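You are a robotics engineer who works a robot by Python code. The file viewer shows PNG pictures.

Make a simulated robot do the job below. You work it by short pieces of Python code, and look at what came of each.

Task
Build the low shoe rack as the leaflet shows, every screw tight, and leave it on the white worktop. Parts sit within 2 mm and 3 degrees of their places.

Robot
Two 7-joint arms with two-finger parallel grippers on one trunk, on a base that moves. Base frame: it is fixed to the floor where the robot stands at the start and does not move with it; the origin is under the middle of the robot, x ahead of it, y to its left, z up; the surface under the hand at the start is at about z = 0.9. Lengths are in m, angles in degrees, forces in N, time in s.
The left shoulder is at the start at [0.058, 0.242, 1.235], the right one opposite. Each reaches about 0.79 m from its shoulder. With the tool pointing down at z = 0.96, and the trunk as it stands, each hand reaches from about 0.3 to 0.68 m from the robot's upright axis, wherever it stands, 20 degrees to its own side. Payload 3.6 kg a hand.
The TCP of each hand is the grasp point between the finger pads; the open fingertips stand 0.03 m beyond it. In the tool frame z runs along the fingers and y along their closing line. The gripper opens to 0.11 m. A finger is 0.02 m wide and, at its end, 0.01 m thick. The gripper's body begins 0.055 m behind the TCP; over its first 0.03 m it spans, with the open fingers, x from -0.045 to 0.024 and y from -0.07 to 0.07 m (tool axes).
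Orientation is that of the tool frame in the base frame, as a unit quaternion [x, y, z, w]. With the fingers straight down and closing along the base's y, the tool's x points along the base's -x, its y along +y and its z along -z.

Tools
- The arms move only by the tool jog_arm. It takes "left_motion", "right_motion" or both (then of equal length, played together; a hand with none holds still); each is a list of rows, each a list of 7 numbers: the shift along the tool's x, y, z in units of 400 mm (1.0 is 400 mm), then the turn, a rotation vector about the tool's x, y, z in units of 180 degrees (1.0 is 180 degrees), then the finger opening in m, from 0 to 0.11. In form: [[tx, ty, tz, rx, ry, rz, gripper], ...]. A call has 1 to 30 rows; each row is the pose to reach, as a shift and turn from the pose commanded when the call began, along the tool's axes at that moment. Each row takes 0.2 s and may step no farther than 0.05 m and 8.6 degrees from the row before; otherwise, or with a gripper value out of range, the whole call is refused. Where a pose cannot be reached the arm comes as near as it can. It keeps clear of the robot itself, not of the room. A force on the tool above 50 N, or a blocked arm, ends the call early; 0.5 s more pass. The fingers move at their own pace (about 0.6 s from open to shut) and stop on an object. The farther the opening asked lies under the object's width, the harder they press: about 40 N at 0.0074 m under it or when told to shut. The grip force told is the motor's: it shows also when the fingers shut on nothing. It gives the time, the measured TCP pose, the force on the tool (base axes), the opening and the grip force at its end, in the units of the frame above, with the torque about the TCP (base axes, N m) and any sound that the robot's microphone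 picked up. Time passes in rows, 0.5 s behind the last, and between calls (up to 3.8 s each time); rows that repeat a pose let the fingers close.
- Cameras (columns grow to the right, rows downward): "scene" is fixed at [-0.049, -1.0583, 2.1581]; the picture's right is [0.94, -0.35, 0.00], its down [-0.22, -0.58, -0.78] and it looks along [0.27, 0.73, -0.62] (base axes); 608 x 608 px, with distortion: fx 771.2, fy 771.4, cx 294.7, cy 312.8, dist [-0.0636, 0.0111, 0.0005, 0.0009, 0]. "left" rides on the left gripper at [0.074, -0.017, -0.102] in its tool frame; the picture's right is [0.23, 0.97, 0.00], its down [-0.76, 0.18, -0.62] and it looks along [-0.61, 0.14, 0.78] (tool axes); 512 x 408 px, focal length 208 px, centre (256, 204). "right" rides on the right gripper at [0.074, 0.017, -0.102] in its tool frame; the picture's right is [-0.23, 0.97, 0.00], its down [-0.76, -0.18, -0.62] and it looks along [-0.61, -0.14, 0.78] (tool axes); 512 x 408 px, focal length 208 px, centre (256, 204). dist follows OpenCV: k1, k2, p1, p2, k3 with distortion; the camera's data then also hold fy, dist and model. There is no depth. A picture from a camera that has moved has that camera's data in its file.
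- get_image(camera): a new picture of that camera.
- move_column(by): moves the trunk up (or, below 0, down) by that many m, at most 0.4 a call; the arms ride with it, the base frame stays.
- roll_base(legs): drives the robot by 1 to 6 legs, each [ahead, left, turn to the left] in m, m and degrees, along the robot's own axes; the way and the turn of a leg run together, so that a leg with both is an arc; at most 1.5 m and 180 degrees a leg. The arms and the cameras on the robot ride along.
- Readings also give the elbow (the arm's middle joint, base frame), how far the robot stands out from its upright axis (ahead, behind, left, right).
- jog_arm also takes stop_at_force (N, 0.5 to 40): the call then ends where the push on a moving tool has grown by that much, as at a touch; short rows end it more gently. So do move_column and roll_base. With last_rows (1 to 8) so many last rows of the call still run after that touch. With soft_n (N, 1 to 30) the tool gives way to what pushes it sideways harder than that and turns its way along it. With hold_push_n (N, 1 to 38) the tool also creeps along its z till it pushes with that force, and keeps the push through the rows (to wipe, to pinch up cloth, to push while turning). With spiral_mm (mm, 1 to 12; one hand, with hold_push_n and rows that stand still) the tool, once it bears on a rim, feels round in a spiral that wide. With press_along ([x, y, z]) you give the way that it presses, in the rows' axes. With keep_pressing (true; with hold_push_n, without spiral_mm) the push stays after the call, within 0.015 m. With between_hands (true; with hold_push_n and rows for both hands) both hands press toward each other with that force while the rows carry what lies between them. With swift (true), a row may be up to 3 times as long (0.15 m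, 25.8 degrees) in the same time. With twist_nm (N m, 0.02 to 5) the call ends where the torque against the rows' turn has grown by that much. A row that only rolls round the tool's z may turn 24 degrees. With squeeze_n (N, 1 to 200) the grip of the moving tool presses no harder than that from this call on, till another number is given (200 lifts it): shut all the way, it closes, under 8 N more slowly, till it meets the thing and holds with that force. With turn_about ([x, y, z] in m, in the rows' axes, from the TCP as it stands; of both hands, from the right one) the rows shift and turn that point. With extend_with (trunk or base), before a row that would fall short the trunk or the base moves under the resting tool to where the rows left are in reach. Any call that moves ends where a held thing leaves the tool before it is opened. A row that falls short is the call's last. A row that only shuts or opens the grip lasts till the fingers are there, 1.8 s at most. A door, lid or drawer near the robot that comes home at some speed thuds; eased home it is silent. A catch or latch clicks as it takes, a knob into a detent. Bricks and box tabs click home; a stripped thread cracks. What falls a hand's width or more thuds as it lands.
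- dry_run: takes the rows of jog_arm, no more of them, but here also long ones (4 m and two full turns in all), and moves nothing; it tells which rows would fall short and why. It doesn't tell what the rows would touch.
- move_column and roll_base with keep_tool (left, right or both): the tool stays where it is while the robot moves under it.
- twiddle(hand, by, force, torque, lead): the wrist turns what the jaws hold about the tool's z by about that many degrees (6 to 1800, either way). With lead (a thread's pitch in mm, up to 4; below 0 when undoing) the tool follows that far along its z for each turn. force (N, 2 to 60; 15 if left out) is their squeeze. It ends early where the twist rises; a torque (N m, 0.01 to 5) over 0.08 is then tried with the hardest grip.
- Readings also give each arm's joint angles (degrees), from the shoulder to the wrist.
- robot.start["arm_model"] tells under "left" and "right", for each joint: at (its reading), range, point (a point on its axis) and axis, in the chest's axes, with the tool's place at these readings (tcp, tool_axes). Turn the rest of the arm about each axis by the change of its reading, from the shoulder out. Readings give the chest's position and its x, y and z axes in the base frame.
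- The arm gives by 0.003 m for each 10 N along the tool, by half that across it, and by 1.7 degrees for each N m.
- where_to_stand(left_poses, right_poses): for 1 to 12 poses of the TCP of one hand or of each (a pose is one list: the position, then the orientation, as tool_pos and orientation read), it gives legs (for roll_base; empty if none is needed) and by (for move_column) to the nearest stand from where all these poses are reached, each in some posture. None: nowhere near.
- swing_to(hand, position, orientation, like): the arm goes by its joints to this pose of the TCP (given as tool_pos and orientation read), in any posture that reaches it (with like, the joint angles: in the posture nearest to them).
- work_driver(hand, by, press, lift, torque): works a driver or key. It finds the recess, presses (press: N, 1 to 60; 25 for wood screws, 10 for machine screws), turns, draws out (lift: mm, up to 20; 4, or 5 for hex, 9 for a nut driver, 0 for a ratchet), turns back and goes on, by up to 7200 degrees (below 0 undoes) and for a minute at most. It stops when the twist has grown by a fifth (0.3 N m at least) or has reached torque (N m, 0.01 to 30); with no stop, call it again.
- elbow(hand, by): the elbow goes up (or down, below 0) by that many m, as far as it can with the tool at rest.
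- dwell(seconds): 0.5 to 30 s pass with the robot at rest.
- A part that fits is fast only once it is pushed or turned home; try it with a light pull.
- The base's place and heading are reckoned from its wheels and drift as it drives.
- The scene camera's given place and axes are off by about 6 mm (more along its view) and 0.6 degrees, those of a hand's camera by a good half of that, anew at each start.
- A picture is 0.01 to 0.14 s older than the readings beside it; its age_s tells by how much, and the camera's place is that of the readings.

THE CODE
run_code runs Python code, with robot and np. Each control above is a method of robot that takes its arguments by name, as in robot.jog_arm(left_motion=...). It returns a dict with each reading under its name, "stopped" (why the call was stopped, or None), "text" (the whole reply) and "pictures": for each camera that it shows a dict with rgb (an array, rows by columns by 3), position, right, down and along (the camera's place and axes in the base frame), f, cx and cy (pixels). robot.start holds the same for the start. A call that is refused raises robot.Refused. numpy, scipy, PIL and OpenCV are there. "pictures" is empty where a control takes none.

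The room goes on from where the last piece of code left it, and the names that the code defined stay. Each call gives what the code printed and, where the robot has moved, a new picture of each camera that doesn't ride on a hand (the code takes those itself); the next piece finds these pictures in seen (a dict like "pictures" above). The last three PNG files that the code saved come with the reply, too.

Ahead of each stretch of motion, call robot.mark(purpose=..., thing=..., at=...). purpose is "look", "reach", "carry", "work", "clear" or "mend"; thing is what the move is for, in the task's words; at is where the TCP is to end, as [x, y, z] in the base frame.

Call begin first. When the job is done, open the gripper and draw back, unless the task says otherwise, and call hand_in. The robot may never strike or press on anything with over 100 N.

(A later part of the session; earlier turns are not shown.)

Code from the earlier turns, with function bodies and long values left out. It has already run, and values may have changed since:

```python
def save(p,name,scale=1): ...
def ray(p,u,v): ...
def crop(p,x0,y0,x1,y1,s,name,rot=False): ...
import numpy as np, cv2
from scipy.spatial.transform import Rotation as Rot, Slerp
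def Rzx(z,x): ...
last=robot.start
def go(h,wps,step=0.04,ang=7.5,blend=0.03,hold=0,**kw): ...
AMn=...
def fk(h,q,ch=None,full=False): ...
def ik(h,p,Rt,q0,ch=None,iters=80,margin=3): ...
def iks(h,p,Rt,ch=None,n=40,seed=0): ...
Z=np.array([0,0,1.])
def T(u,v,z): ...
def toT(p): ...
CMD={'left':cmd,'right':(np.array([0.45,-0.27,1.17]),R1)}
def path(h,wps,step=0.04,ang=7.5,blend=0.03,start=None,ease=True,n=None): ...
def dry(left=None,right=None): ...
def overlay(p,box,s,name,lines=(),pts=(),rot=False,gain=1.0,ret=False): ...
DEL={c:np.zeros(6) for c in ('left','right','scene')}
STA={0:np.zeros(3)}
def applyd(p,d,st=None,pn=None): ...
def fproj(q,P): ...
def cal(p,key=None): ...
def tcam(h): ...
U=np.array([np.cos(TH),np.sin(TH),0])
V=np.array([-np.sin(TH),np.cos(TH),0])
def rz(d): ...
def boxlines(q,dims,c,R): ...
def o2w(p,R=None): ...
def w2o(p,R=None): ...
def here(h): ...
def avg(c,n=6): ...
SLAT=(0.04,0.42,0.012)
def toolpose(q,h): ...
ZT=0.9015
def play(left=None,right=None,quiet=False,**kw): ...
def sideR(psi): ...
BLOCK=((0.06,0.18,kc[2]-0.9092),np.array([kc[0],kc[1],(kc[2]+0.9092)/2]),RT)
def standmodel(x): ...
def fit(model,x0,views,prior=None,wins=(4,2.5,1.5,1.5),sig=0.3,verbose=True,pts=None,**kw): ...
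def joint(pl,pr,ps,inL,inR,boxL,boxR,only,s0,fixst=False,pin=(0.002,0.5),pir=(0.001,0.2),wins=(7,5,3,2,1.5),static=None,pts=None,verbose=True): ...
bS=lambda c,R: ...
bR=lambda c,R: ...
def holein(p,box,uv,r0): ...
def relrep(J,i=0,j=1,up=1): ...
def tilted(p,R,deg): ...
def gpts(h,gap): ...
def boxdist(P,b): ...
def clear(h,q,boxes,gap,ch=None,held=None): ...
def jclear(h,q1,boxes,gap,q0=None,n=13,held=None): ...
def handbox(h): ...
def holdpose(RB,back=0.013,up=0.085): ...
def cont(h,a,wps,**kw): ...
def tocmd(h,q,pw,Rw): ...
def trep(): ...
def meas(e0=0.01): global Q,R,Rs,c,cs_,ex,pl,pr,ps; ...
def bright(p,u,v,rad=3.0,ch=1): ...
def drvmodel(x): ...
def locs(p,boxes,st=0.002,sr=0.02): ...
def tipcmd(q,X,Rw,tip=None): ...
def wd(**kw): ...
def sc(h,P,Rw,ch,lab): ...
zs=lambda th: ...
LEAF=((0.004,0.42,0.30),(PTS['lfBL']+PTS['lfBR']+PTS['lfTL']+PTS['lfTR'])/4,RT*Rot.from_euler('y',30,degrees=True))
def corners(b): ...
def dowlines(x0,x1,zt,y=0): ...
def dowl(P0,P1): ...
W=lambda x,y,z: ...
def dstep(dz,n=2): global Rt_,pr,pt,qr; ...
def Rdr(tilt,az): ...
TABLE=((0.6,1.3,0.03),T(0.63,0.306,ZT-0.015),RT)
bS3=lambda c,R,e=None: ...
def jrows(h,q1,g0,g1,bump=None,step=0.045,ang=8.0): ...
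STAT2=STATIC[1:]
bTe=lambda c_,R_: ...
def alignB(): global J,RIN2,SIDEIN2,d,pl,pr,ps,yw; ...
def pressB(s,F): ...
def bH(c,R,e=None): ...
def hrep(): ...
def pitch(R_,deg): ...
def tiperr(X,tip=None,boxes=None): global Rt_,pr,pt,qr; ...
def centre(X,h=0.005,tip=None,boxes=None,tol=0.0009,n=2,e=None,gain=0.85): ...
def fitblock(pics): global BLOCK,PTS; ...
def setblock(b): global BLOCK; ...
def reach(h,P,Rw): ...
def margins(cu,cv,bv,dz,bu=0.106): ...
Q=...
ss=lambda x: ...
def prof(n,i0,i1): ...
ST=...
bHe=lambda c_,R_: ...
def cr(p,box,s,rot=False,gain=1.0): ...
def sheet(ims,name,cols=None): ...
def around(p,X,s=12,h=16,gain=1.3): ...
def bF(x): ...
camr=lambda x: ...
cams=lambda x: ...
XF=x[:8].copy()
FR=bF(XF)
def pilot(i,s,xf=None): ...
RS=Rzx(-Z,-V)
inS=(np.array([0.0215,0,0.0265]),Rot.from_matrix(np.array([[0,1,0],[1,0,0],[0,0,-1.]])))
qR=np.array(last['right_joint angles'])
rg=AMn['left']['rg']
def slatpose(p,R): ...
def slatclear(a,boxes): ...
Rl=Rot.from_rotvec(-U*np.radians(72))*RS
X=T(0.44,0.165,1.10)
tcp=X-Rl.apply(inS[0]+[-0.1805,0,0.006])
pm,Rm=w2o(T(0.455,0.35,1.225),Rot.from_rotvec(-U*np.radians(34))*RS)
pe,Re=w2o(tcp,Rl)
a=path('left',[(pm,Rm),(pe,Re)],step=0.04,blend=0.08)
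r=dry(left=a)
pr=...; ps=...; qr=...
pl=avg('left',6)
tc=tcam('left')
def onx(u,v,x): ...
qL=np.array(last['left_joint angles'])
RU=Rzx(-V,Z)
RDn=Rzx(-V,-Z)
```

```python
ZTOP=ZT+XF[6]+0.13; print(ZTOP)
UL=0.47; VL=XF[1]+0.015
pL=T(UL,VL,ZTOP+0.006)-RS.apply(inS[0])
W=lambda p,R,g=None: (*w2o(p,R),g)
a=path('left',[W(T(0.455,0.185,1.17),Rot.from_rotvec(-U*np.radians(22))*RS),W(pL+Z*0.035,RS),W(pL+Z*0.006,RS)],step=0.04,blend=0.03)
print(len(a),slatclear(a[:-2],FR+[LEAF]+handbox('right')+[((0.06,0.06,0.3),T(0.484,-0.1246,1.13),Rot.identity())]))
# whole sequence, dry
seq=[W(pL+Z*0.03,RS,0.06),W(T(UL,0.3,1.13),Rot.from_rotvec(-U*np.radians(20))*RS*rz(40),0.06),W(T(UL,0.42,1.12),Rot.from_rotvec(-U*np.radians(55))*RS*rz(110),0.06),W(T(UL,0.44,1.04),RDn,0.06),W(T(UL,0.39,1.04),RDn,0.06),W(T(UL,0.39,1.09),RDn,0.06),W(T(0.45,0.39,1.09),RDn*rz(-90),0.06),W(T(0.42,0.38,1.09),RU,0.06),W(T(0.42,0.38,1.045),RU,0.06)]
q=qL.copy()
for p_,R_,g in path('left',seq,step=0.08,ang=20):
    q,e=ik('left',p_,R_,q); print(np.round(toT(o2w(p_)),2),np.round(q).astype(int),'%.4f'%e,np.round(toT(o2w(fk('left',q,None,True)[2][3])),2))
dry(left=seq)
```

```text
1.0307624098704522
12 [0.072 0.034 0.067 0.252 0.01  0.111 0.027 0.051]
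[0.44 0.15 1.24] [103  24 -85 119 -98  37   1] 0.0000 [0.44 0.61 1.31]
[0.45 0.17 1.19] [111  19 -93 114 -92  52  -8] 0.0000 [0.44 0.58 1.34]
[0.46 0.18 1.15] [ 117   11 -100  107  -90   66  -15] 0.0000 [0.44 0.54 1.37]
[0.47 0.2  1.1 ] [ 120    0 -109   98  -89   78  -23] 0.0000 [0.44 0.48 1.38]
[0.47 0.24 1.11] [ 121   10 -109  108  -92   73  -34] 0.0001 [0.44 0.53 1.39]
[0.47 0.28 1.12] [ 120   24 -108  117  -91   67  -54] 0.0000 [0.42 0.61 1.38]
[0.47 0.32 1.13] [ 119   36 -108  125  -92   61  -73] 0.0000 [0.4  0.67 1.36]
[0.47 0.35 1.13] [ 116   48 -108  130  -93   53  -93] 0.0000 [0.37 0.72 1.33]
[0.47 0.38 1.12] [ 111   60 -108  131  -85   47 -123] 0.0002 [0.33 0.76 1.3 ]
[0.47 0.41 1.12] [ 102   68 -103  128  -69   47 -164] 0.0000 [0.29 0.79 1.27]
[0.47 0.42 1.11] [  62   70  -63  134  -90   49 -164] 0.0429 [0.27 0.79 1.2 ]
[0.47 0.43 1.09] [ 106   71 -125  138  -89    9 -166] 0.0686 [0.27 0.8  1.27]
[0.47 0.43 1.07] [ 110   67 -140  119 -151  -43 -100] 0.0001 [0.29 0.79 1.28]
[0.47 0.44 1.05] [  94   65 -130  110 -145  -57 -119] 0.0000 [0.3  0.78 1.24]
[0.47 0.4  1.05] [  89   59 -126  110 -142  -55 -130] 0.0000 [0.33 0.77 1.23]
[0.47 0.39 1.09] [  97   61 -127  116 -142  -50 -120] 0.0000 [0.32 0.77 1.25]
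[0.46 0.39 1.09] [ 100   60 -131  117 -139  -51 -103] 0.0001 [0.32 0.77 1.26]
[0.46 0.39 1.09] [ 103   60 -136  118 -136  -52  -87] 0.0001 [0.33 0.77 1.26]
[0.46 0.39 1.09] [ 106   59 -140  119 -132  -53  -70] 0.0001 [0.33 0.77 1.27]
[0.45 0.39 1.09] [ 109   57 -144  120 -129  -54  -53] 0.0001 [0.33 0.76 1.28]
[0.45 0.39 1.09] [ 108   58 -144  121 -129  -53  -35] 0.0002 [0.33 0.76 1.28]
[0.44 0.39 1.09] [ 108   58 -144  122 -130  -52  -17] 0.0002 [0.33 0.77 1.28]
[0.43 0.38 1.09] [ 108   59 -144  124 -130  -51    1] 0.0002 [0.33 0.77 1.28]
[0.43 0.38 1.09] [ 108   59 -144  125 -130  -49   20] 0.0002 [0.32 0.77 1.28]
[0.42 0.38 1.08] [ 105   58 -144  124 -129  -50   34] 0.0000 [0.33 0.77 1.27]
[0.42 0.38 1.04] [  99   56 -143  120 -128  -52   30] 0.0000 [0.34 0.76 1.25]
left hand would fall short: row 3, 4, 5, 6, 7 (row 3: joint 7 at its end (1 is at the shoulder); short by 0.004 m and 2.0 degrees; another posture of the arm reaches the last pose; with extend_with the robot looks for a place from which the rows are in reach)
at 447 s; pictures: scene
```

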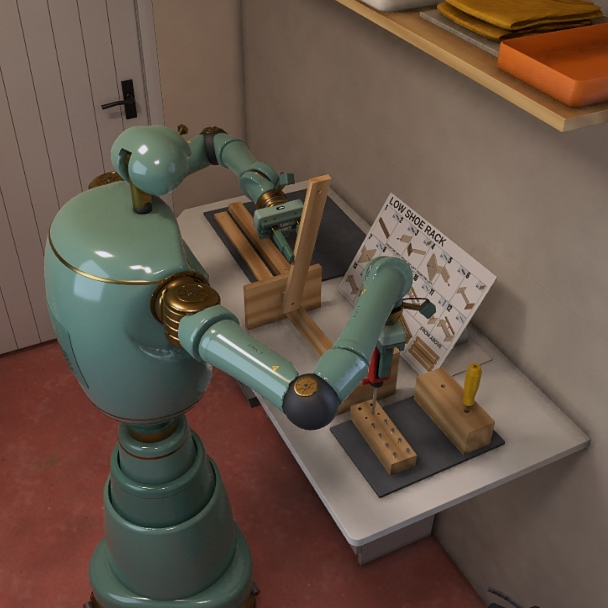

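```python
a=path('left',[W(T(0.455,0.235,1.18),Rot.from_rotvec(-U*np.radians(25))*RS),W(pL+Z*0.04+V*0.01,RS),W(pL+Z*0.006,RS)],step=0.04,blend=0.03)
print(len(a),slatclear(a[:-2],FR+[LEAF]+handbox('right')+[((0.06,0.06,0.3),T(0.484,-0.1246,1.13),Rot.identity())]))
PU=lambda th,ro=0: Rot.from_rotvec(-U*np.radians(th))*RS*rz(ro)
seq=[W(pL+Z*0.03,RS,0.06),W(T(UL,0.3,1.13),PU(20,-40),0.06),W(T(UL,0.42,1.12),PU(55,-110),0.06),W(T(UL,0.44,1.04),RDn,0.06),W(T(UL,0.39,1.04),RDn,0.06),W(T(UL,0.39,1.09),RDn,0.06),W(T(0.45,0.39,1.09),RDn*rz(90),0.06),W(T(0.42,0.38,1.09),RU,0.06),W(T(0.42,0.38,1.045),RU,0.06)]
q=qL.copy()
for p_,R_,g in path('left',seq,step=0.08,ang=20):
    q,e=ik('left',p_,R_,q); print(np.round(toT(o2w(p_)),2),np.round(q).astype(int),'%.4f'%e,np.round(toT(o2w(fk('left',q,None,True)[2][3])),2),np.round(clear('left',q,FR+STAT2[:2]+[LEAF,TABLE],0.06),3))
dry(left=seq)
```

```text
12 [0.074 0.029 0.065 0.253 0.047 0.147 0.05  0.071]
[0.44 0.15 1.24] [103  24 -85 119 -98  37   1] 0.0000 [0.44 0.61 1.31] [0.224 0.219 0.231 0.319 0.333 0.306 0.312]
[0.45 0.17 1.19] [111  19 -93 114 -92  52  -8] 0.0000 [0.44 0.58 1.34] [0.172 0.196 0.208 0.336 0.349 0.289 0.26 ]
[0.46 0.18 1.15] [ 117   11 -100  107  -90   66  -15] 0.0000 [0.44 0.54 1.37] [0.124 0.173 0.194 0.314 0.327 0.263 0.212]
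[0.47 0.2  1.1 ] [ 120    0 -109   98  -89   78  -23] 0.0000 [0.44 0.48 1.38] [0.083 0.134 0.2   0.273 0.292 0.236 0.171]
[0.47 0.24 1.11] [ 119   10 -109  106  -89   75   -9] 0.0000 [0.44 0.54 1.38] [0.084 0.092 0.228 0.236 0.255 0.236 0.172]
[0.47 0.28 1.12] [ 119   24 -107  116  -89   69    8] 0.0002 [0.43 0.61 1.37] [0.096 0.064 0.263 0.208 0.228 0.245 0.184]
[0.47 0.32 1.13] [ 116   36 -106  121  -86   65   19] 0.0000 [0.4  0.67 1.35] [0.096 0.054 0.294 0.185 0.207 0.25  0.184]
[0.47 0.35 1.13] [ 111   47 -104  122  -80   61   25] 0.0000 [0.38 0.72 1.32] [0.095 0.049 0.32  0.167 0.192 0.241 0.177]
[0.47 0.38 1.12] [ 106   57 -103  124  -73   57   31] 0.0000 [0.34 0.76 1.29] [0.1   0.055 0.351 0.154 0.178 0.241 0.173]
[0.47 0.41 1.12] [ 101   67 -102  125  -65   52   37] 0.0000 [0.3  0.78 1.27] [0.114 0.07  0.383 0.144 0.171 0.26  0.169]
[0.47 0.42 1.11] [  95   70 -101  122  -53   51   38] 0.0000 [0.28 0.79 1.25] [0.116 0.071 0.398 0.136 0.156 0.261 0.157]
[0.47 0.43 1.09] [  87   70 -101  117  -40   53   35] 0.0000 [0.28 0.79 1.24] [0.109 0.063 0.403 0.101 0.113 0.251 0.133]
[0.47 0.43 1.07] [  79   69 -101  112  -27   56   34] 0.0000 [0.28 0.79 1.22] [0.1   0.059 0.409 0.062 0.086 0.23  0.089]
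[0.47 0.44 1.05] [  72   68 -101  108  -15   59   34] 0.0000 [0.28 0.79 1.2 ] [0.089 0.056 0.416 0.037 0.085 0.218 0.056]
[0.47 0.4  1.05] [  70   63 -101  110   -7   51   37] 0.0000 [0.3  0.77 1.19] [0.06  0.018 0.377 0.042 0.089 0.199 0.055]
[0.47 0.39 1.09] [ 74  66 -98 116  -7  47  38] 0.0000 [0.29 0.78 1.2 ] [0.098 0.045 0.372 0.07  0.105 0.22  0.093]
[0.46 0.39 1.09] [ 70  66 -94 117 -10  46  21] 0.0001 [0.29 0.78 1.19] [0.099 0.033 0.371 0.067 0.094 0.232 0.091]
[0.46 0.39 1.09] [ 65  67 -89 118 -13  46   4] 0.0001 [0.28 0.78 1.19] [0.09  0.025 0.37  0.068 0.091 0.224 0.1  ]
[0.46 0.39 1.09] [ 61  67 -85 119 -15  45 -13] 0.0001 [0.27 0.79 1.18] [0.082 0.02  0.37  0.087 0.095 0.223 0.115]
[0.45 0.39 1.09] [ 57  68 -80 120 -18  45 -31] 0.0001 [0.27 0.79 1.18] [0.076 0.02  0.37  0.092 0.116 0.223 0.117]
[0.45 0.39 1.09] [ 53  68 -76 121 -21  44 -48] 0.0001 [0.26 0.79 1.17] [0.076 0.019 0.368 0.096 0.121 0.234 0.11 ]
[0.44 0.39 1.09] [ 49  68 -72 122 -23  44 -65] 0.0001 [0.25 0.79 1.16] [0.079 0.021 0.366 0.097 0.129 0.24  0.105]
[0.43 0.38 1.09] [ 44  68 -67 124 -26  43 -83] 0.0001 [0.25 0.79 1.16] [0.081 0.028 0.364 0.089 0.127 0.246 0.111]
[0.43 0.38 1.09] [  40   68  -63  125  -28   42 -100] 0.0001 [0.24 0.79 1.15] [0.089 0.038 0.363 0.096 0.124 0.245 0.125]
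[0.42 0.38 1.08] [  35   66  -60  124  -31   43 -117] 0.0001 [0.24 0.78 1.14] [0.086 0.035 0.361 0.098 0.121 0.238 0.114]
[0.42 0.38 1.04] [  32   64  -61  120  -32   45 -122] 0.0000 [0.23 0.78 1.12] [0.061 0.004 0.359 0.068 0.098 0.224 0.083]
every row is in reach
at 447 s; pictures: scene
```

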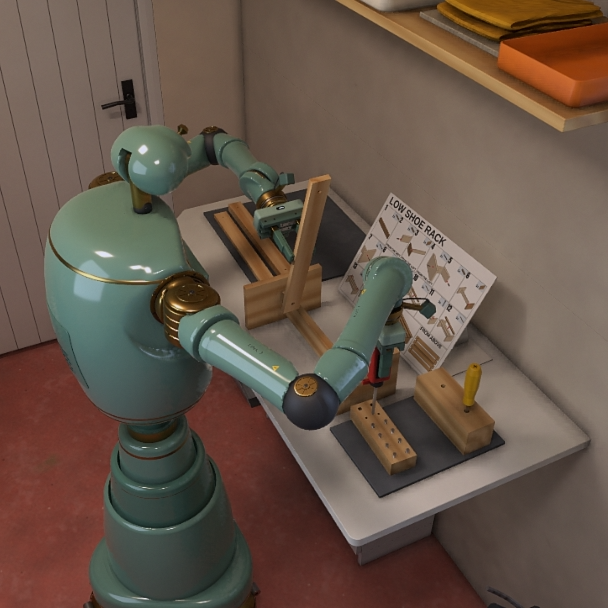

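```python
a=path('left',[W(T(0.455,0.235,1.185),PU(25)),W(pL+Z*0.045+V*0.01,RS),W(pL+Z*0.010,RS)],step=0.04,blend=0.03)
robot.mark(purpose='carry',thing='first slat, rested on the frame to turn it over',at=[float(x) for x in w2o(pL)])
play(left=a)
def shots(n=6):
    global pl,pr,ps
    pl=avg('left',n); pr=avg('right',n); ps=avg('scene',n)
shots()
b=slatpose(*here('left'))
def views(boxes,Q=None,lb=(0,0,512,300),rb=(0,0,300,300),sb=(220,240,420,430)):
    Q=Q or [cal(pl),cal(pr),cal(ps)]
    for q,bx,s,nm in zip(Q,(lb,rb,sb),(3,4,5),('a.png','b.png','c.png')):
        if bx: overlay(q,bx,s,nm,lines=sum([boxlines(q,*b) for b in boxes],[]))
views([b]+FR)
```

```text
t 449.8 stopped: None
  left [0.4447 0.2531 1.0729] [ 0.749 -0.662  0.001  0.002] F [0.1, -0.1, -0.5] M [0.02, 0.0, 0.03] gap 0.039 40.1 q [116.9, -2.4, -110.6, 97.4, -91.9, 79.2, -21.3]
  | left joints allow a turn about the tool's z of: [150.0, -190.0]
left cmd [0.4476 0.2514 1.0733] meas-cmd [-2.9227  1.6737 -0.3624] [-0.2476  0.0664  0.1927]
at 450 s; pictures: scene, a.png, b.png, c.png
```

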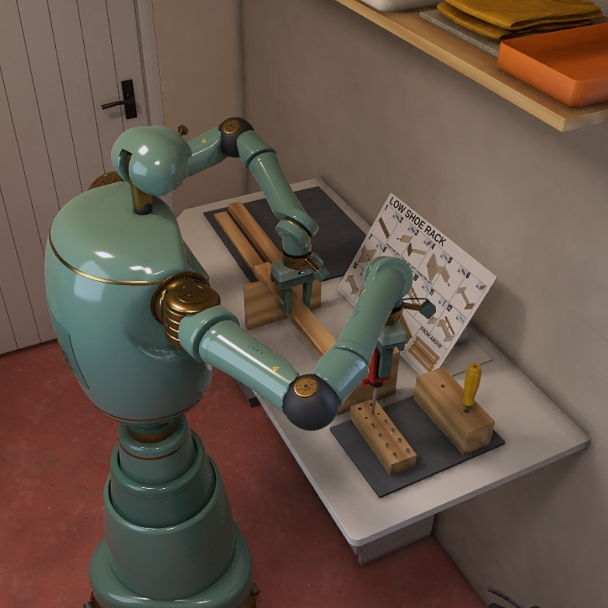

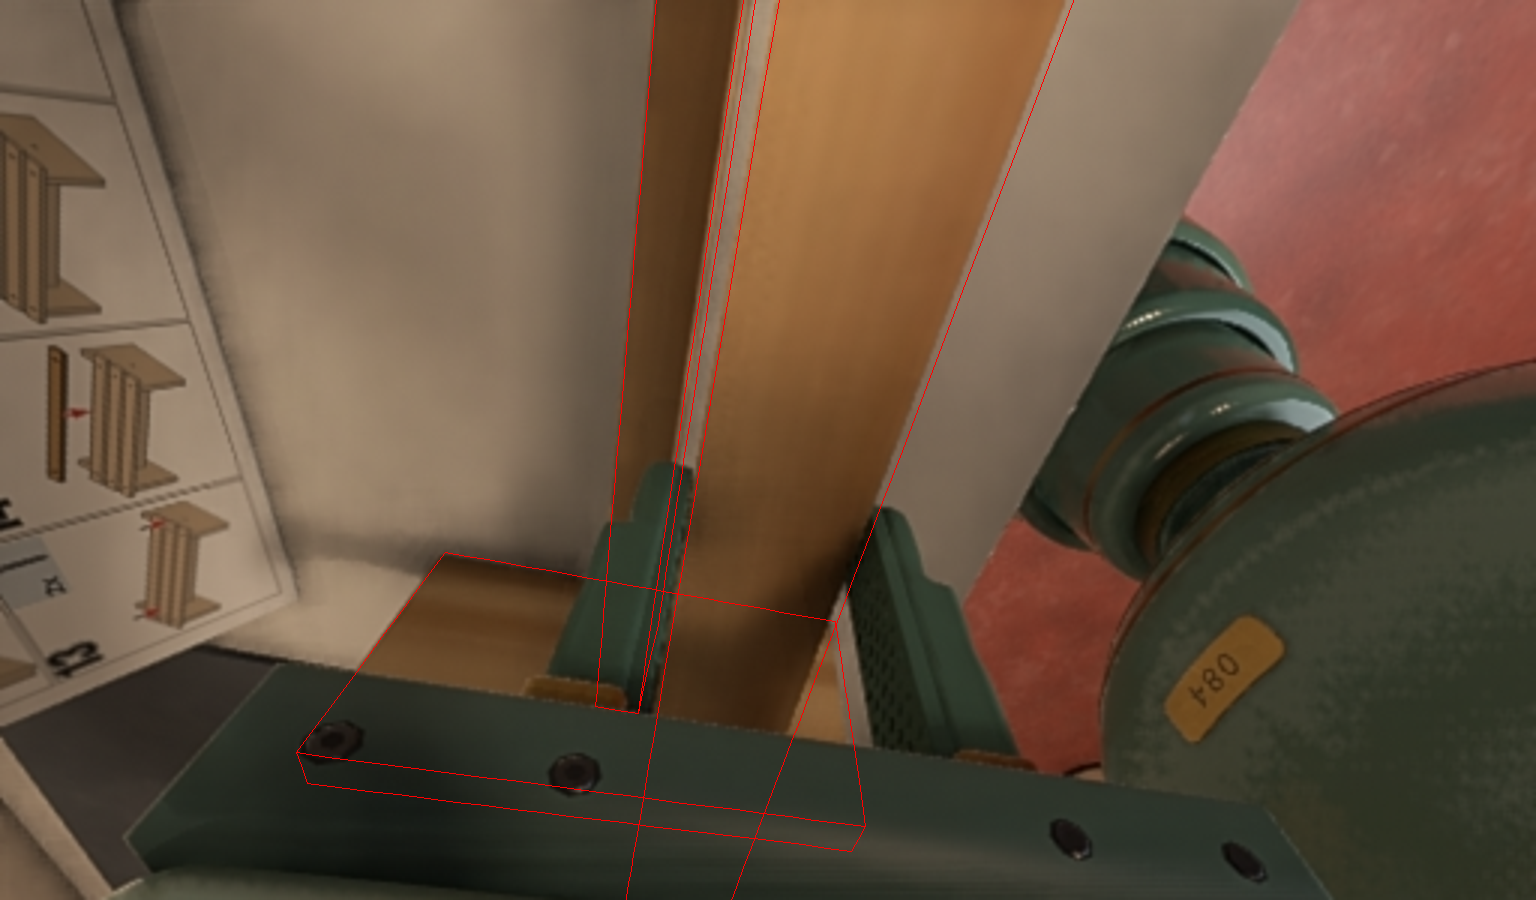

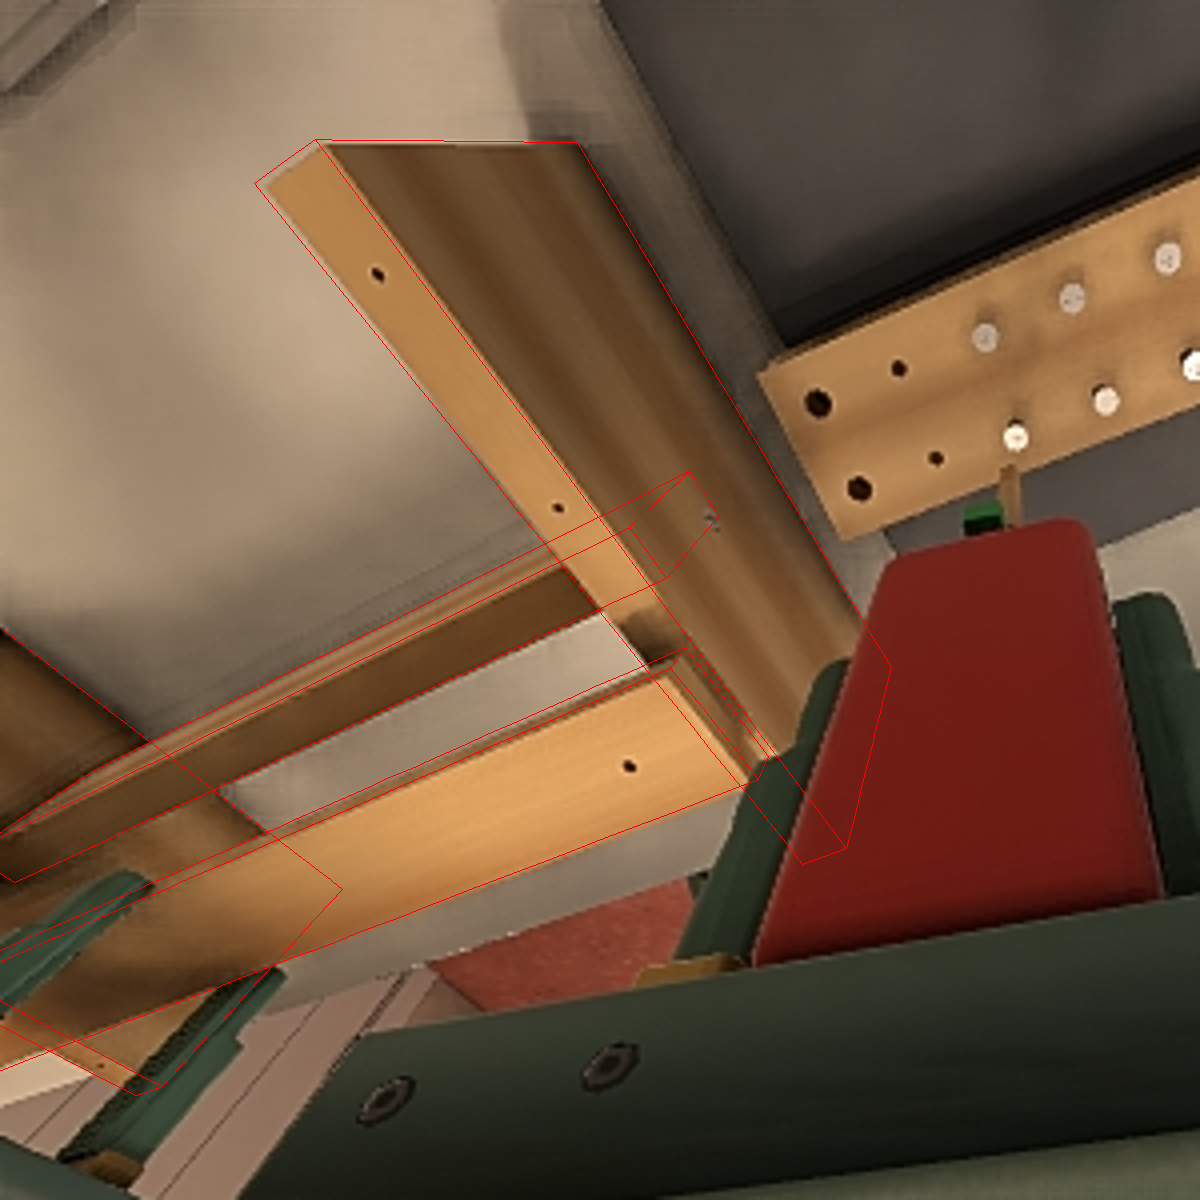

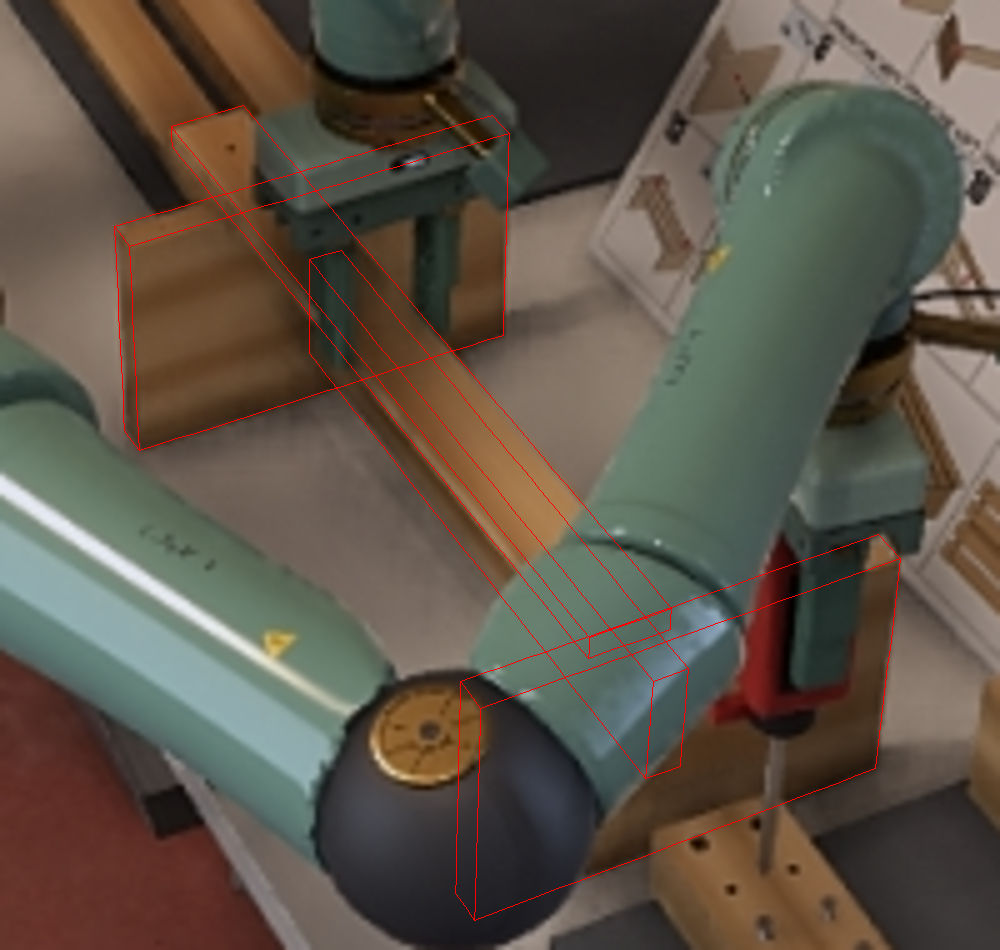

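```python
pc,Rc=CMD['left']
r=go('left',[(pc-Z*0.0135,None)],step=0.005,stop_at_force=2.5)
print(r['stopped'])
```

```text
CMD re-estimated
t 451.1 stopped: stopped in row 4 (left hand): the force on the tool changed by as much as was asked; the commanded pose now lies on the row's line, as far along as the tool got
  left [0.4467 0.2526 1.065 ] [ 0.749 -0.663 -0.001  0.001] F [-0.7, -0.7, -0.7] M [0.02, -0.01, 0.01] gap 0.039 39.7 q [116.0, -2.9, -111.3, 96.9, -92.4, 78.6, -21.1]
  | left joints allow a turn about the tool's z of: [150.0, -190.0]
  | stopped in row 4 (left hand): the force on the tool changed by as much as was asked; the commanded pose now lies on the row's line, as far along as the tool got
left cmd [0.4469 0.2521 1.0656] meas-cmd [-0.1561  0.5026 -0.6231] [-0.0097  0.1617  0.1068]
stopped in row 4 (left hand): the force on the tool changed by as much as was asked; the commanded pose now lies on the row's line, as far along as the tool got
at 451 s; pictures: scene
```

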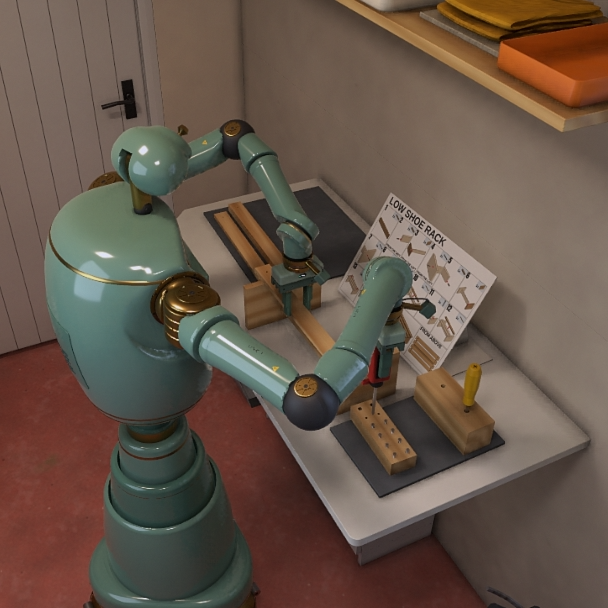

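```python
pc,Rc=CMD['left']; pc=pc-Z*0.0012
SL=(SLAT,slatpose(pc,Rc)[1]*[1,1,0]+Z*(ZTOP+0.006),RS*inS[1]); print(toT(SL[1]))
vend=toT(SL[1])[1]+0.21
a=[(pc,Rc,0.0),(pc,Rc,0.058)]
a=cont('left',a,[(pc+Z*0.035+V*0.005,Rc,0.058),W(T(UL,0.31,1.135),PU(20,-40)),W(T(UL,0.43,1.12),PU(57,-115)),W(T(UL,vend+0.055,1.055),PU(84,-170)),W(T(UL,vend+0.047,ZTOP+0.0005),RDn)],step=0.045,ang=8.2,blend=0.02)
q=np.array(last['left_joint angles']); cl=[]
for p_,R_,g in a[3:]:
    q,e=ik('left',p_,R_,q); cl.append(clear('left',q,FR+[SL]+STAT2[:2]+[LEAF,TABLE],0.058))
print(len(a),np.round(np.min(cl,0),3),np.round(np.array(cl)[:,3],3)); r=dry(left=a)
if 'every row' in r['text']:
    robot.mark(purpose='reach',thing='first slat, by its left end, to turn it over',at=[float(x) for x in w2o(T(UL,vend+0.005,ZTOP))])
    play(left=a); shots(); views([SL]+FR,lb=(0,0,512,408),sb=(200,200,420,400))
```

```text
[0.4693 0.1781 1.0368]
29 [0.078 0.053 0.217 0.019 0.036 0.077 0.209 0.038] [0.031 0.036 0.041 0.045 0.049 0.052 0.048 0.045 0.041 0.039 0.037 0.035 0.034 0.036 0.04  0.045 0.044 0.039 0.035 0.032 0.03  0.028 0.028 0.026 0.021 0.019]
every row is in reach
t 457.5 stopped: None
  left [0.4207 0.4857 1.0293] [ 0.468  0.529 -0.47   0.529] F [-0.2, -0.4, -0.3] M [0.02, 0.0, -0.01] gap 0.058 0.1 q [68.2, 65.9, -101.1, 105.7, -10.7, 59.9, 33.6]
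  | left joints allow a turn about the tool's z of: [240.0, -160.0]
left cmd [0.4194 0.486  1.0313] meas-cmd [ 1.3129 -0.2908 -1.9624] [-0.1213  0.1075  0.017 ]
at 458 s; pictures: scene, a.png, b.png, c.png
```

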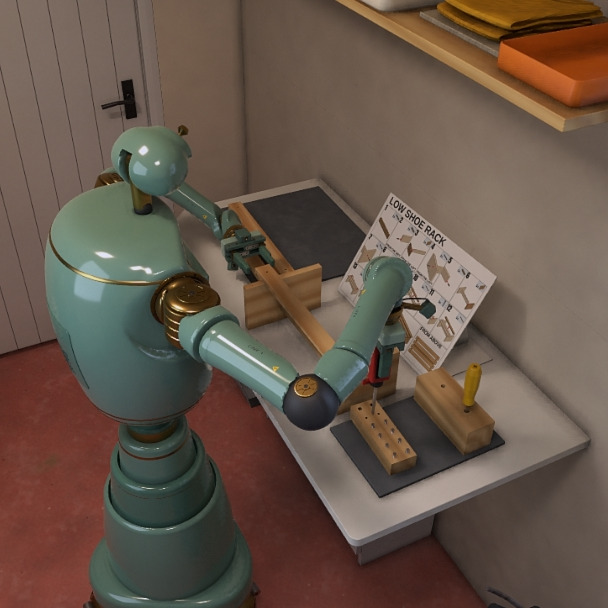

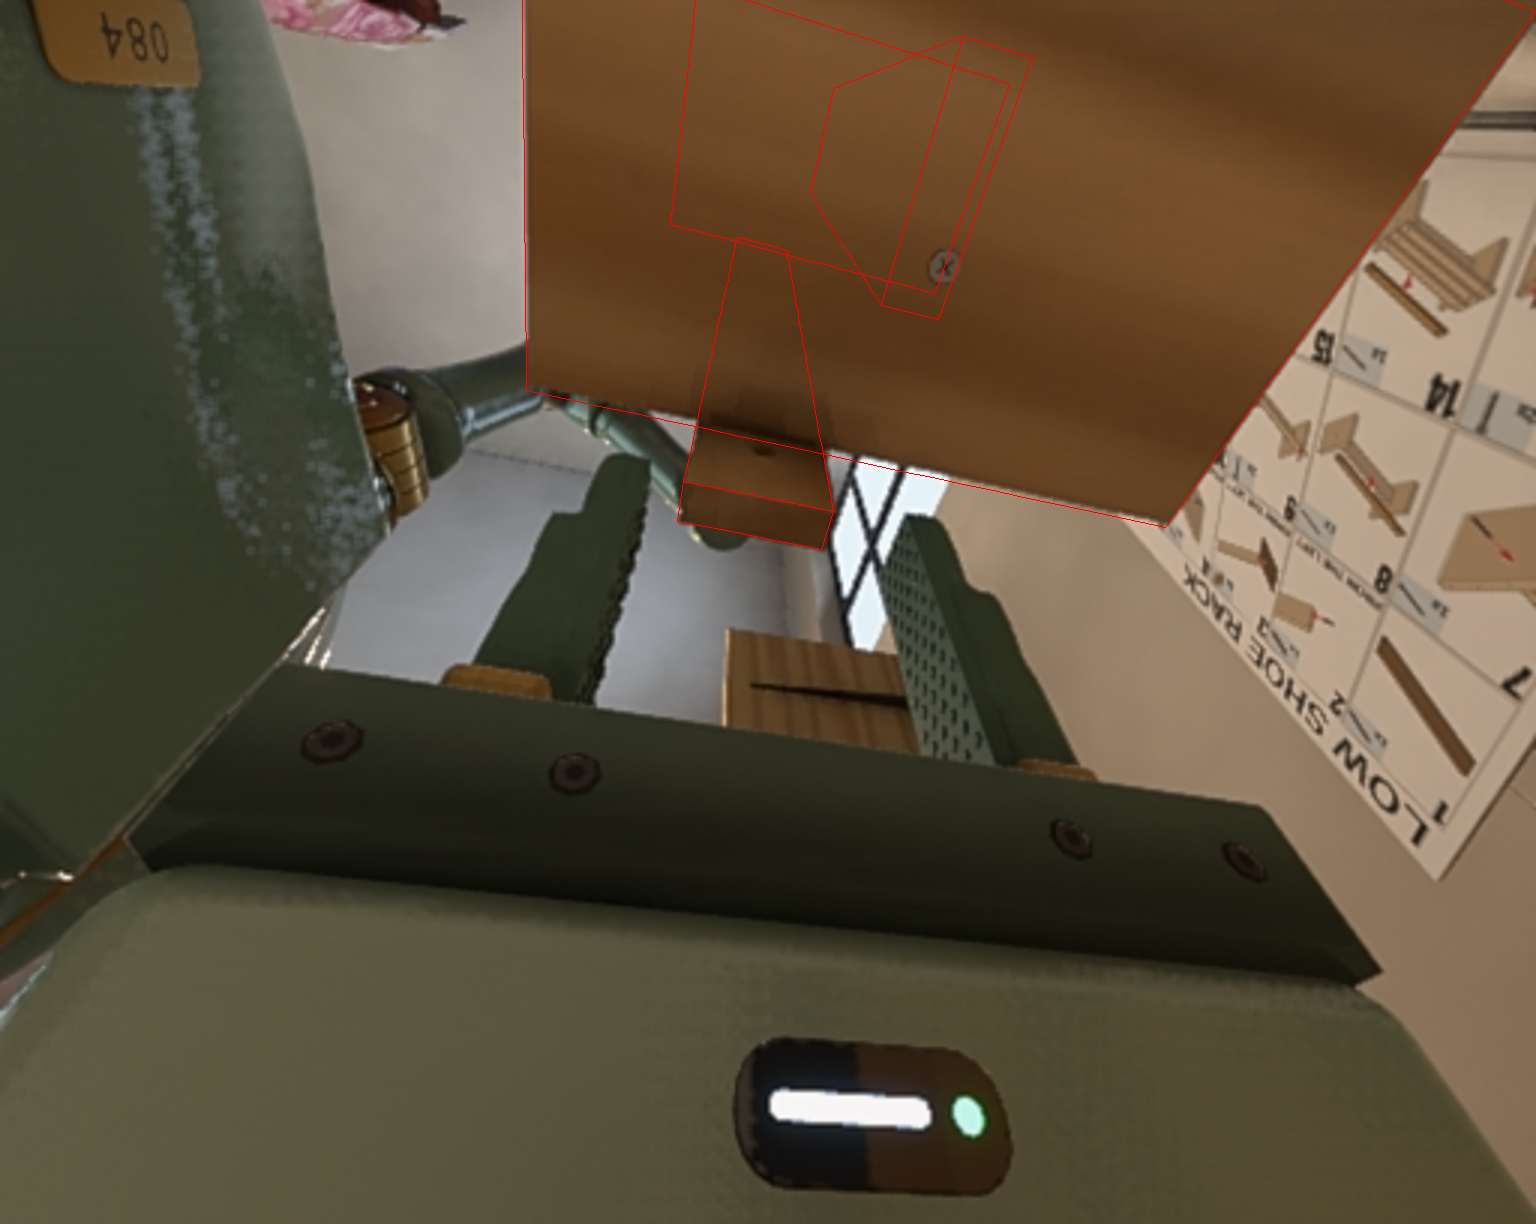

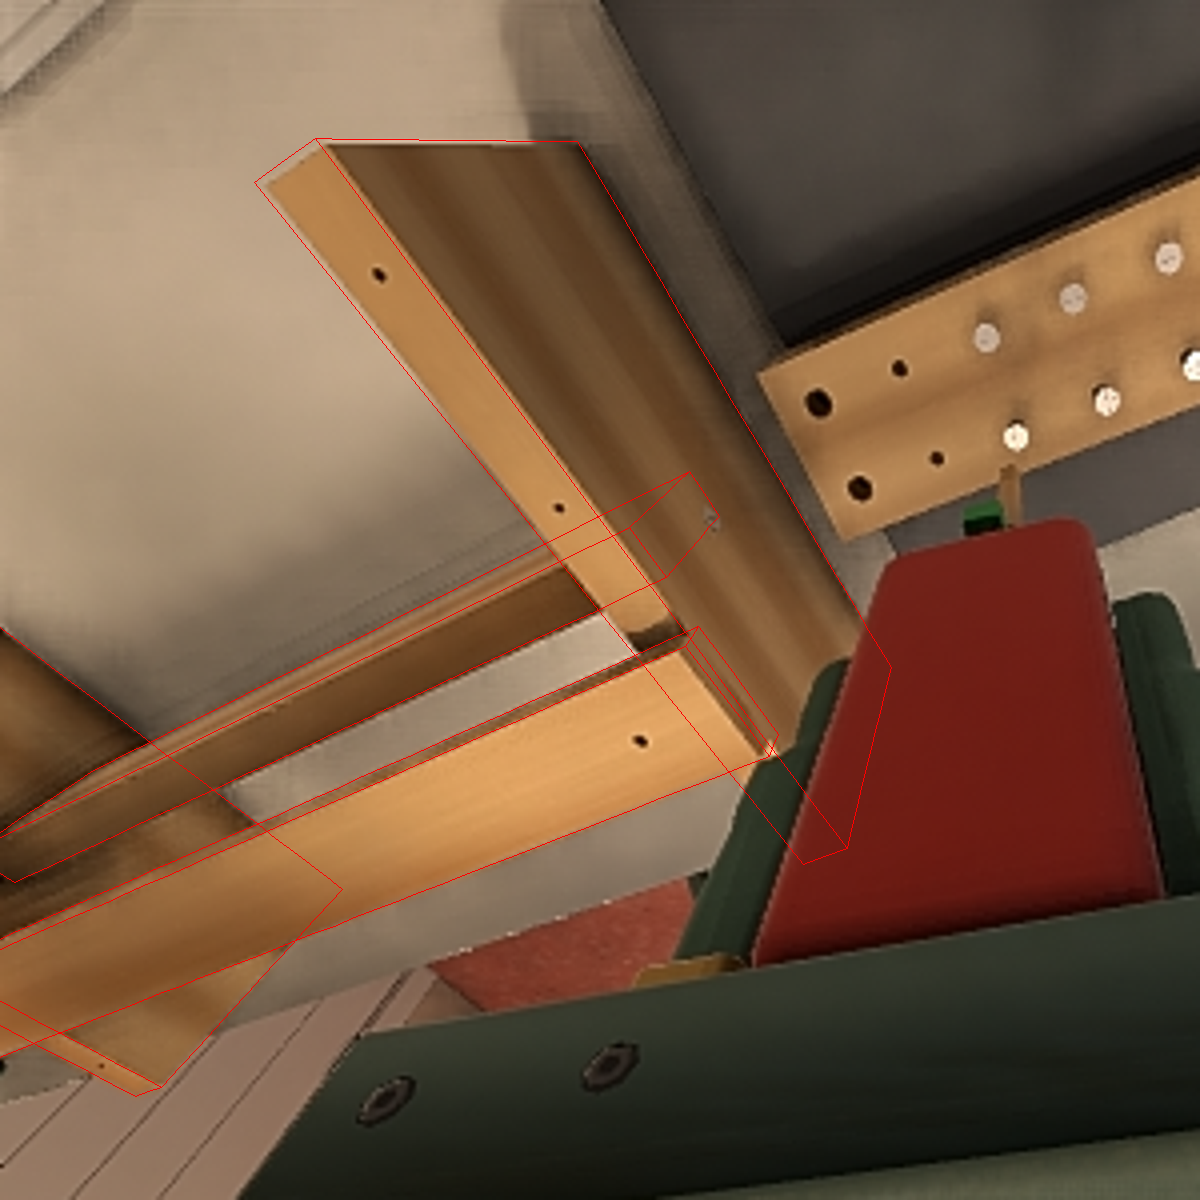

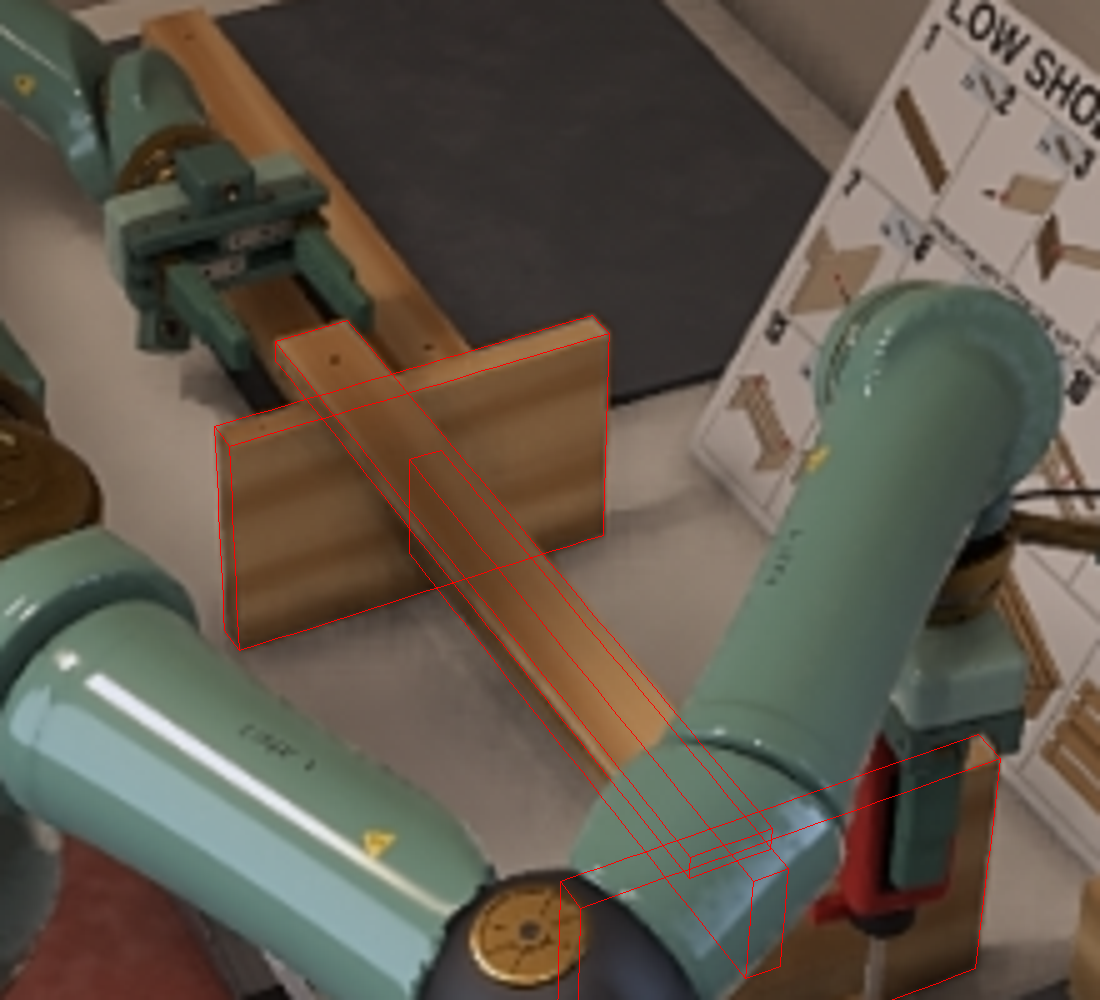

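```python
DONE=[]   # fixed slats, as (du,dv,dyaw,index) relative to the frame
PU_=[-0.0845,-0.0282,0.0282,0.0845]
def frameR(xf): return Rot.from_rotvec([0,0,xf[2]])
RSL=Rot.from_matrix(np.array([U,V,Z]).T)
def place(i,xf=None,d=(0,0,0)):
    xf=XF if xf is None else xf; Ry=frameR(xf)
    return (SLAT,T(xf[0],xf[1],ZT+xf[6]+0.136)+Ry.apply(U*(PU_[i]+d[0])+V*d[1]),Rot.from_rotvec([0,0,d[2]])*Ry*RSL)
def built(xf=None):
    xf=XF if xf is None else xf
    return bF(xf)+[place(i,xf,d) for i,d in enumerate(DONE)]
def survey(slat=None,ps_=(0.003,0.003,0.0003,0.1,0.05,0.6),cams='lrs',fp=(0.0007,0.1),wins=(3,2,1.5,1.5),pts=None,verbose=True,upd_=True,only=None,stat=True):
    """frame (3) + loose slat (6, table axes) + camera noise"""
    global XF,FR,Q
    xf_=lambda x: XF+np.r_[x[:3],np.zeros(5)]
    st_=[BLOCK,STAT2[3]] if stat else []
    def sl(x): return [] if slat is None else [(SLAT,slat[1]+RSL.apply(x[3:6]),Rot.from_rotvec(RSL.apply(x[6:9]))*slat[2])]
    model=lambda x: sl(x)+built(xf_(x))+st_
    cf=dict(l=lambda x: applyd(pl,DEL['left'],STA[ST],x[9:15]),r=lambda x: applyd(pr,DEL['right'],STA[ST],x[15:21]),s=lambda x: applyd(ps,DEL['scene'],None,x[21:27]))
    n=len(model(np.zeros(27))); on=dict(l=list(range(n-len(st_))),r=list(range(n-len(st_)//2)),s=None); on.update(only or {})
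    vw=[(dict(l=pl,r=pr,s=ps)[k],cf[k],on[k]) for k in cams]
    sg=np.r_[fp[0],fp[0],np.radians(fp[1]),ps_[:3],np.radians(ps_[3:]),[0.0015]*3,[np.radians(0.08)]*3,[0.0015]*3,[np.radians(0.08)]*3,[0.0015]*3,[np.radians(0.02)]*3]
    x,sd=fit(model,np.zeros(27),vw,prior=lambda x:x/sg,wins=wins,verbose=verbose,pts=pts and (lambda x,Q_,B_: pts(dict(zip(cams,Q_)),B_,xf_(x))))
    print(' frame',np.round(x[:2]*1000,2),round(np.degrees(x[2]),3),' slat',np.round(x[3:6]*1000,2),np.round(np.degrees(x[6:9]),2),'sd',np.round(sd[3:6]*1000,2),' pn',[np.round(toT(x[j:j+3])*1000,1).tolist() for j in (9,15,21)])
    Q=[cf[k](x) for k in 'lrs']; out=sl(x)
    if upd_: XF=xf_(x); FR=built()
    return out[0] if out else None
SL=survey((SLAT,SL[1],RSL))
pt,Rt_=toolpose(Q[0],'left'); print(toT(SL[1]),'tool in slat',np.round(SL[2].inv().apply(pt-SL[1])*1000,2),np.degrees(toT((Rt_*RDn.inv()).as_rotvec())),np.degrees(toT((SL[2]*RSL.inv()).as_rotvec())))
views([SL]+FR,Q,lb=(160,100,400,240),rb=(100,120,240,220),sb=None)
```

```text
  view 0 box 0 e2:10:-0.35 e3:5:+0.02 e4:7:+0.01 e6:4:-0.26
  view 0 box 2 e2:31:+0.07 e3:17:+0.00 e11:34:+0.03
  view 1 box 0 e0:7:+0.04 e1:10:-0.00 e5:87:-0.13 e6:78:-0.01 e7:11:+0.09 e8:3:-0.03 e10:3:-0.16
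  view 1 box 1 e2:10:-0.04 e4:62:+0.03 e6:68:+0.26 e7:74:+0.01
  view 1 box 2 e1:20:-0.51 e7:4:-0.44 e8:22:-0.14 e10:11:+0.02 e11:11:-0.12
  view 1 box 3 e0:32:-0.07 e6:4:-0.02 e8:41:+0.03 e10:31:-0.00 e11:31:+0.06
  view 1 box 4 e1:15:+0.05 e3:15:-0.09 e5:41:-0.12 e6:32:-0.07 e10:4:-0.65 e11:6:+0.52
  view 2 box 0 e3:8:-0.05 e4:72:+0.07 e7:61:+0.08 e9:3:-0.47
  view 2 box 1 e3:2:-0.47 e5:40:-0.32
  view 2 box 2 e0:32:+0.14 e3:32:-0.00 e5:3:+0.04 e6:4:+0.09 e7:1:+1.06 e8:37:+0.16 e10:41:+0.12 e11:41:+0.02
  view 2 box 3 e0:32:+0.20 e1:12:-0.46 e3:6:-0.02 e8:21:+0.16 e10:4:-0.05
  view 2 box 4 e0:14:+0.63 e1:15:+0.12 e3:15:+0.04 e4:44:-0.20 e5:34:+0.15 e7:45:-0.06 e8:9:-0.13 e9:9:+0.05 e10:9:+0.06
  view 2 box 5 e0:2:-0.04 e4:42:-0.24 e5:26:+0.77 e7:37:+0.42 e8:8:+0.07 e9:6:+0.05 e10:2:-0.79
 frame [-0.07 -0.04] -0.028  slat [ 0.44  3.76 -0.11] [-0.08  0.    0.16] sd [0.22 0.32 0.23]  pn [[-0.5, -0.4, 1.6], [1.1, 1.1, 0.6], [-1.4, -1.2, 1.7]]
[0.4698 0.1818 1.0367] tool in slat [  2.18 251.94  -6.14] [0.0139 0.1695 0.0044] [-0.0808  0.0001  0.1575]
at 458 s; pictures: a.png, b.png
```

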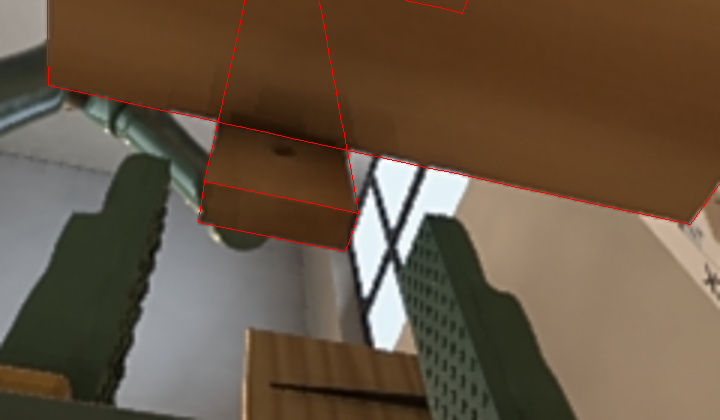

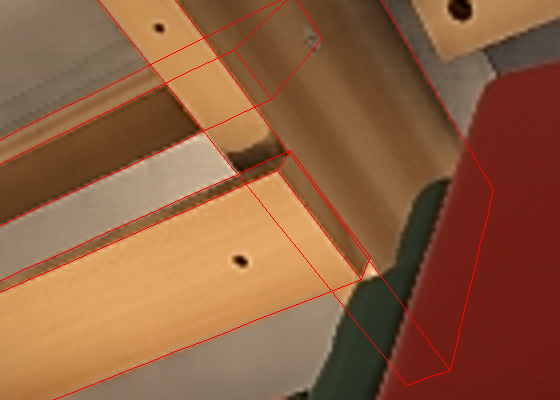

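```python
GE=np.array([0,0.2145,-0.0055])
Rw=SL[2]*RSL.inv()*RDn
pc,Rc=tocmd('left',Q[0],SL[1]+SL[2].apply(GE),Rw)
r=go('left',[(pc,Rc,0.052)],step=0.02)
r=play(left=[(pc,Rc,0.0)]*2)
robot.mark(purpose='carry',thing='first slat, turned over onto its place',at=[float(x) for x in w2o(place(0)[1]+V*0.2145+Z*0.0055)])
if 0.036<last['left_gripper_opening' if 'left_gripper_opening' in last else [k for k in last if k.startswith('left') and 'open' in k][0]]<0.042:
    go('left',[(pc+Z*0.045,None)],step=0.025)
    shots()
    p_,R_=o2w(*here('left')); SL=(SLAT,p_-RSL.apply(GE),RSL); views([SL]+FR,lb=(100,0,400,260),rb=(0,100,260,300),sb=(200,200,420,400))
```

```text
t 458.8 stopped: None
  left [0.4227 0.4502 1.0305] [ 0.469  0.529 -0.469  0.53 ] F [-0.2, -0.9, -0.4] M [-0.02, 0.02, 0.0] gap 0.0523 0.1 q [67.1, 62.2, -99.9, 108.5, -7.6, 52.2, 34.9]
  | left joints allow a turn about the tool's z of: [240.0, -170.0]
left cmd [0.4218 0.4486 1.032 ] meas-cmd [ 0.906   1.6392 -1.4621] [ 0.0202  0.1189 -0.0822]
t 459.6 stopped: None
  left [0.4226 0.4504 1.031 ] [ 0.469  0.529 -0.469  0.529] F [0.6, 0.2, 0.5] M [0.04, -0.01, 0.02] gap 0.039 40.1 q [67.2, 62.4, -99.9, 108.6, -7.6, 52.0, 35.2]
  | left joints allow a turn about the tool's z of: [240.0, -170.0]
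left cmd [0.4218 0.4486 1.032 ] meas-cmd [ 0.806   1.8392 -0.9621] [ 0.074   0.1795 -0.1359]
Traceback (most recent call last):
  File "code209", line 7, in <module>
    if 0.036<last['left_gripper_opening' if 'left_gripper_opening' in last else [k for k in last if k.startswith('left') and 'open' in k][0]]<0.042:
                                                                                ~~~~~~~~~~~~~~~~~~~~~~~~~~~~~~~~~~~~~~~~~~~~~~~~~~~~~~~~~^^^
IndexError: list index out of range
at 460 s; pictures: scene
```

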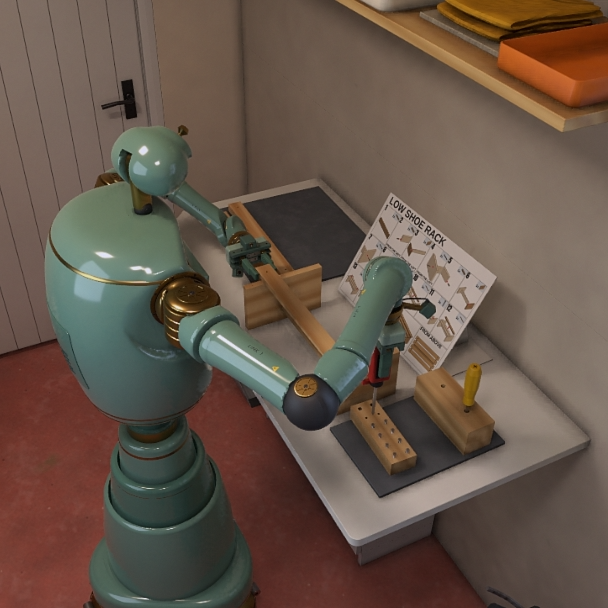

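```python
print([k for k in last if k.startswith('left')])
go('left',[(pc+Z*0.045,None)],step=0.025)
shots()
p_,R_=o2w(*here('left')); SL=(SLAT,p_-RSL.apply(GE),RSL); views([SL]+FR,lb=(100,0,400,260),rb=(0,100,260,300),sb=(200,200,420,400))
```

```text
['left_tool_pos', 'left_orientation', 'left_wrist_force', 'left_mean force', 'left_moment', 'left_finger_gap', 'left_finger_force', 'left_joint angles', 'left_elbow', "left joints allow a turn about the tool's z of"]
t 460.6 stopped: None
  left [0.4227 0.4493 1.0759] [ 0.47   0.53  -0.466  0.53 ] F [1.0, -0.1, -0.5] M [0.21, 0.02, 0.0] gap 0.039 39.7 q [72.5, 65.8, -99.1, 114.7, -7.8, 48.7, 42.5]
  | left joints allow a turn about the tool's z of: [250.0, -160.0]
left cmd [0.4218 0.4486 1.077 ] meas-cmd [ 0.906   0.7392 -1.0621] [ 0.3164 -0.0351  0.0934]
at 461 s; pictures: scene, a.png, b.png, c.png
```

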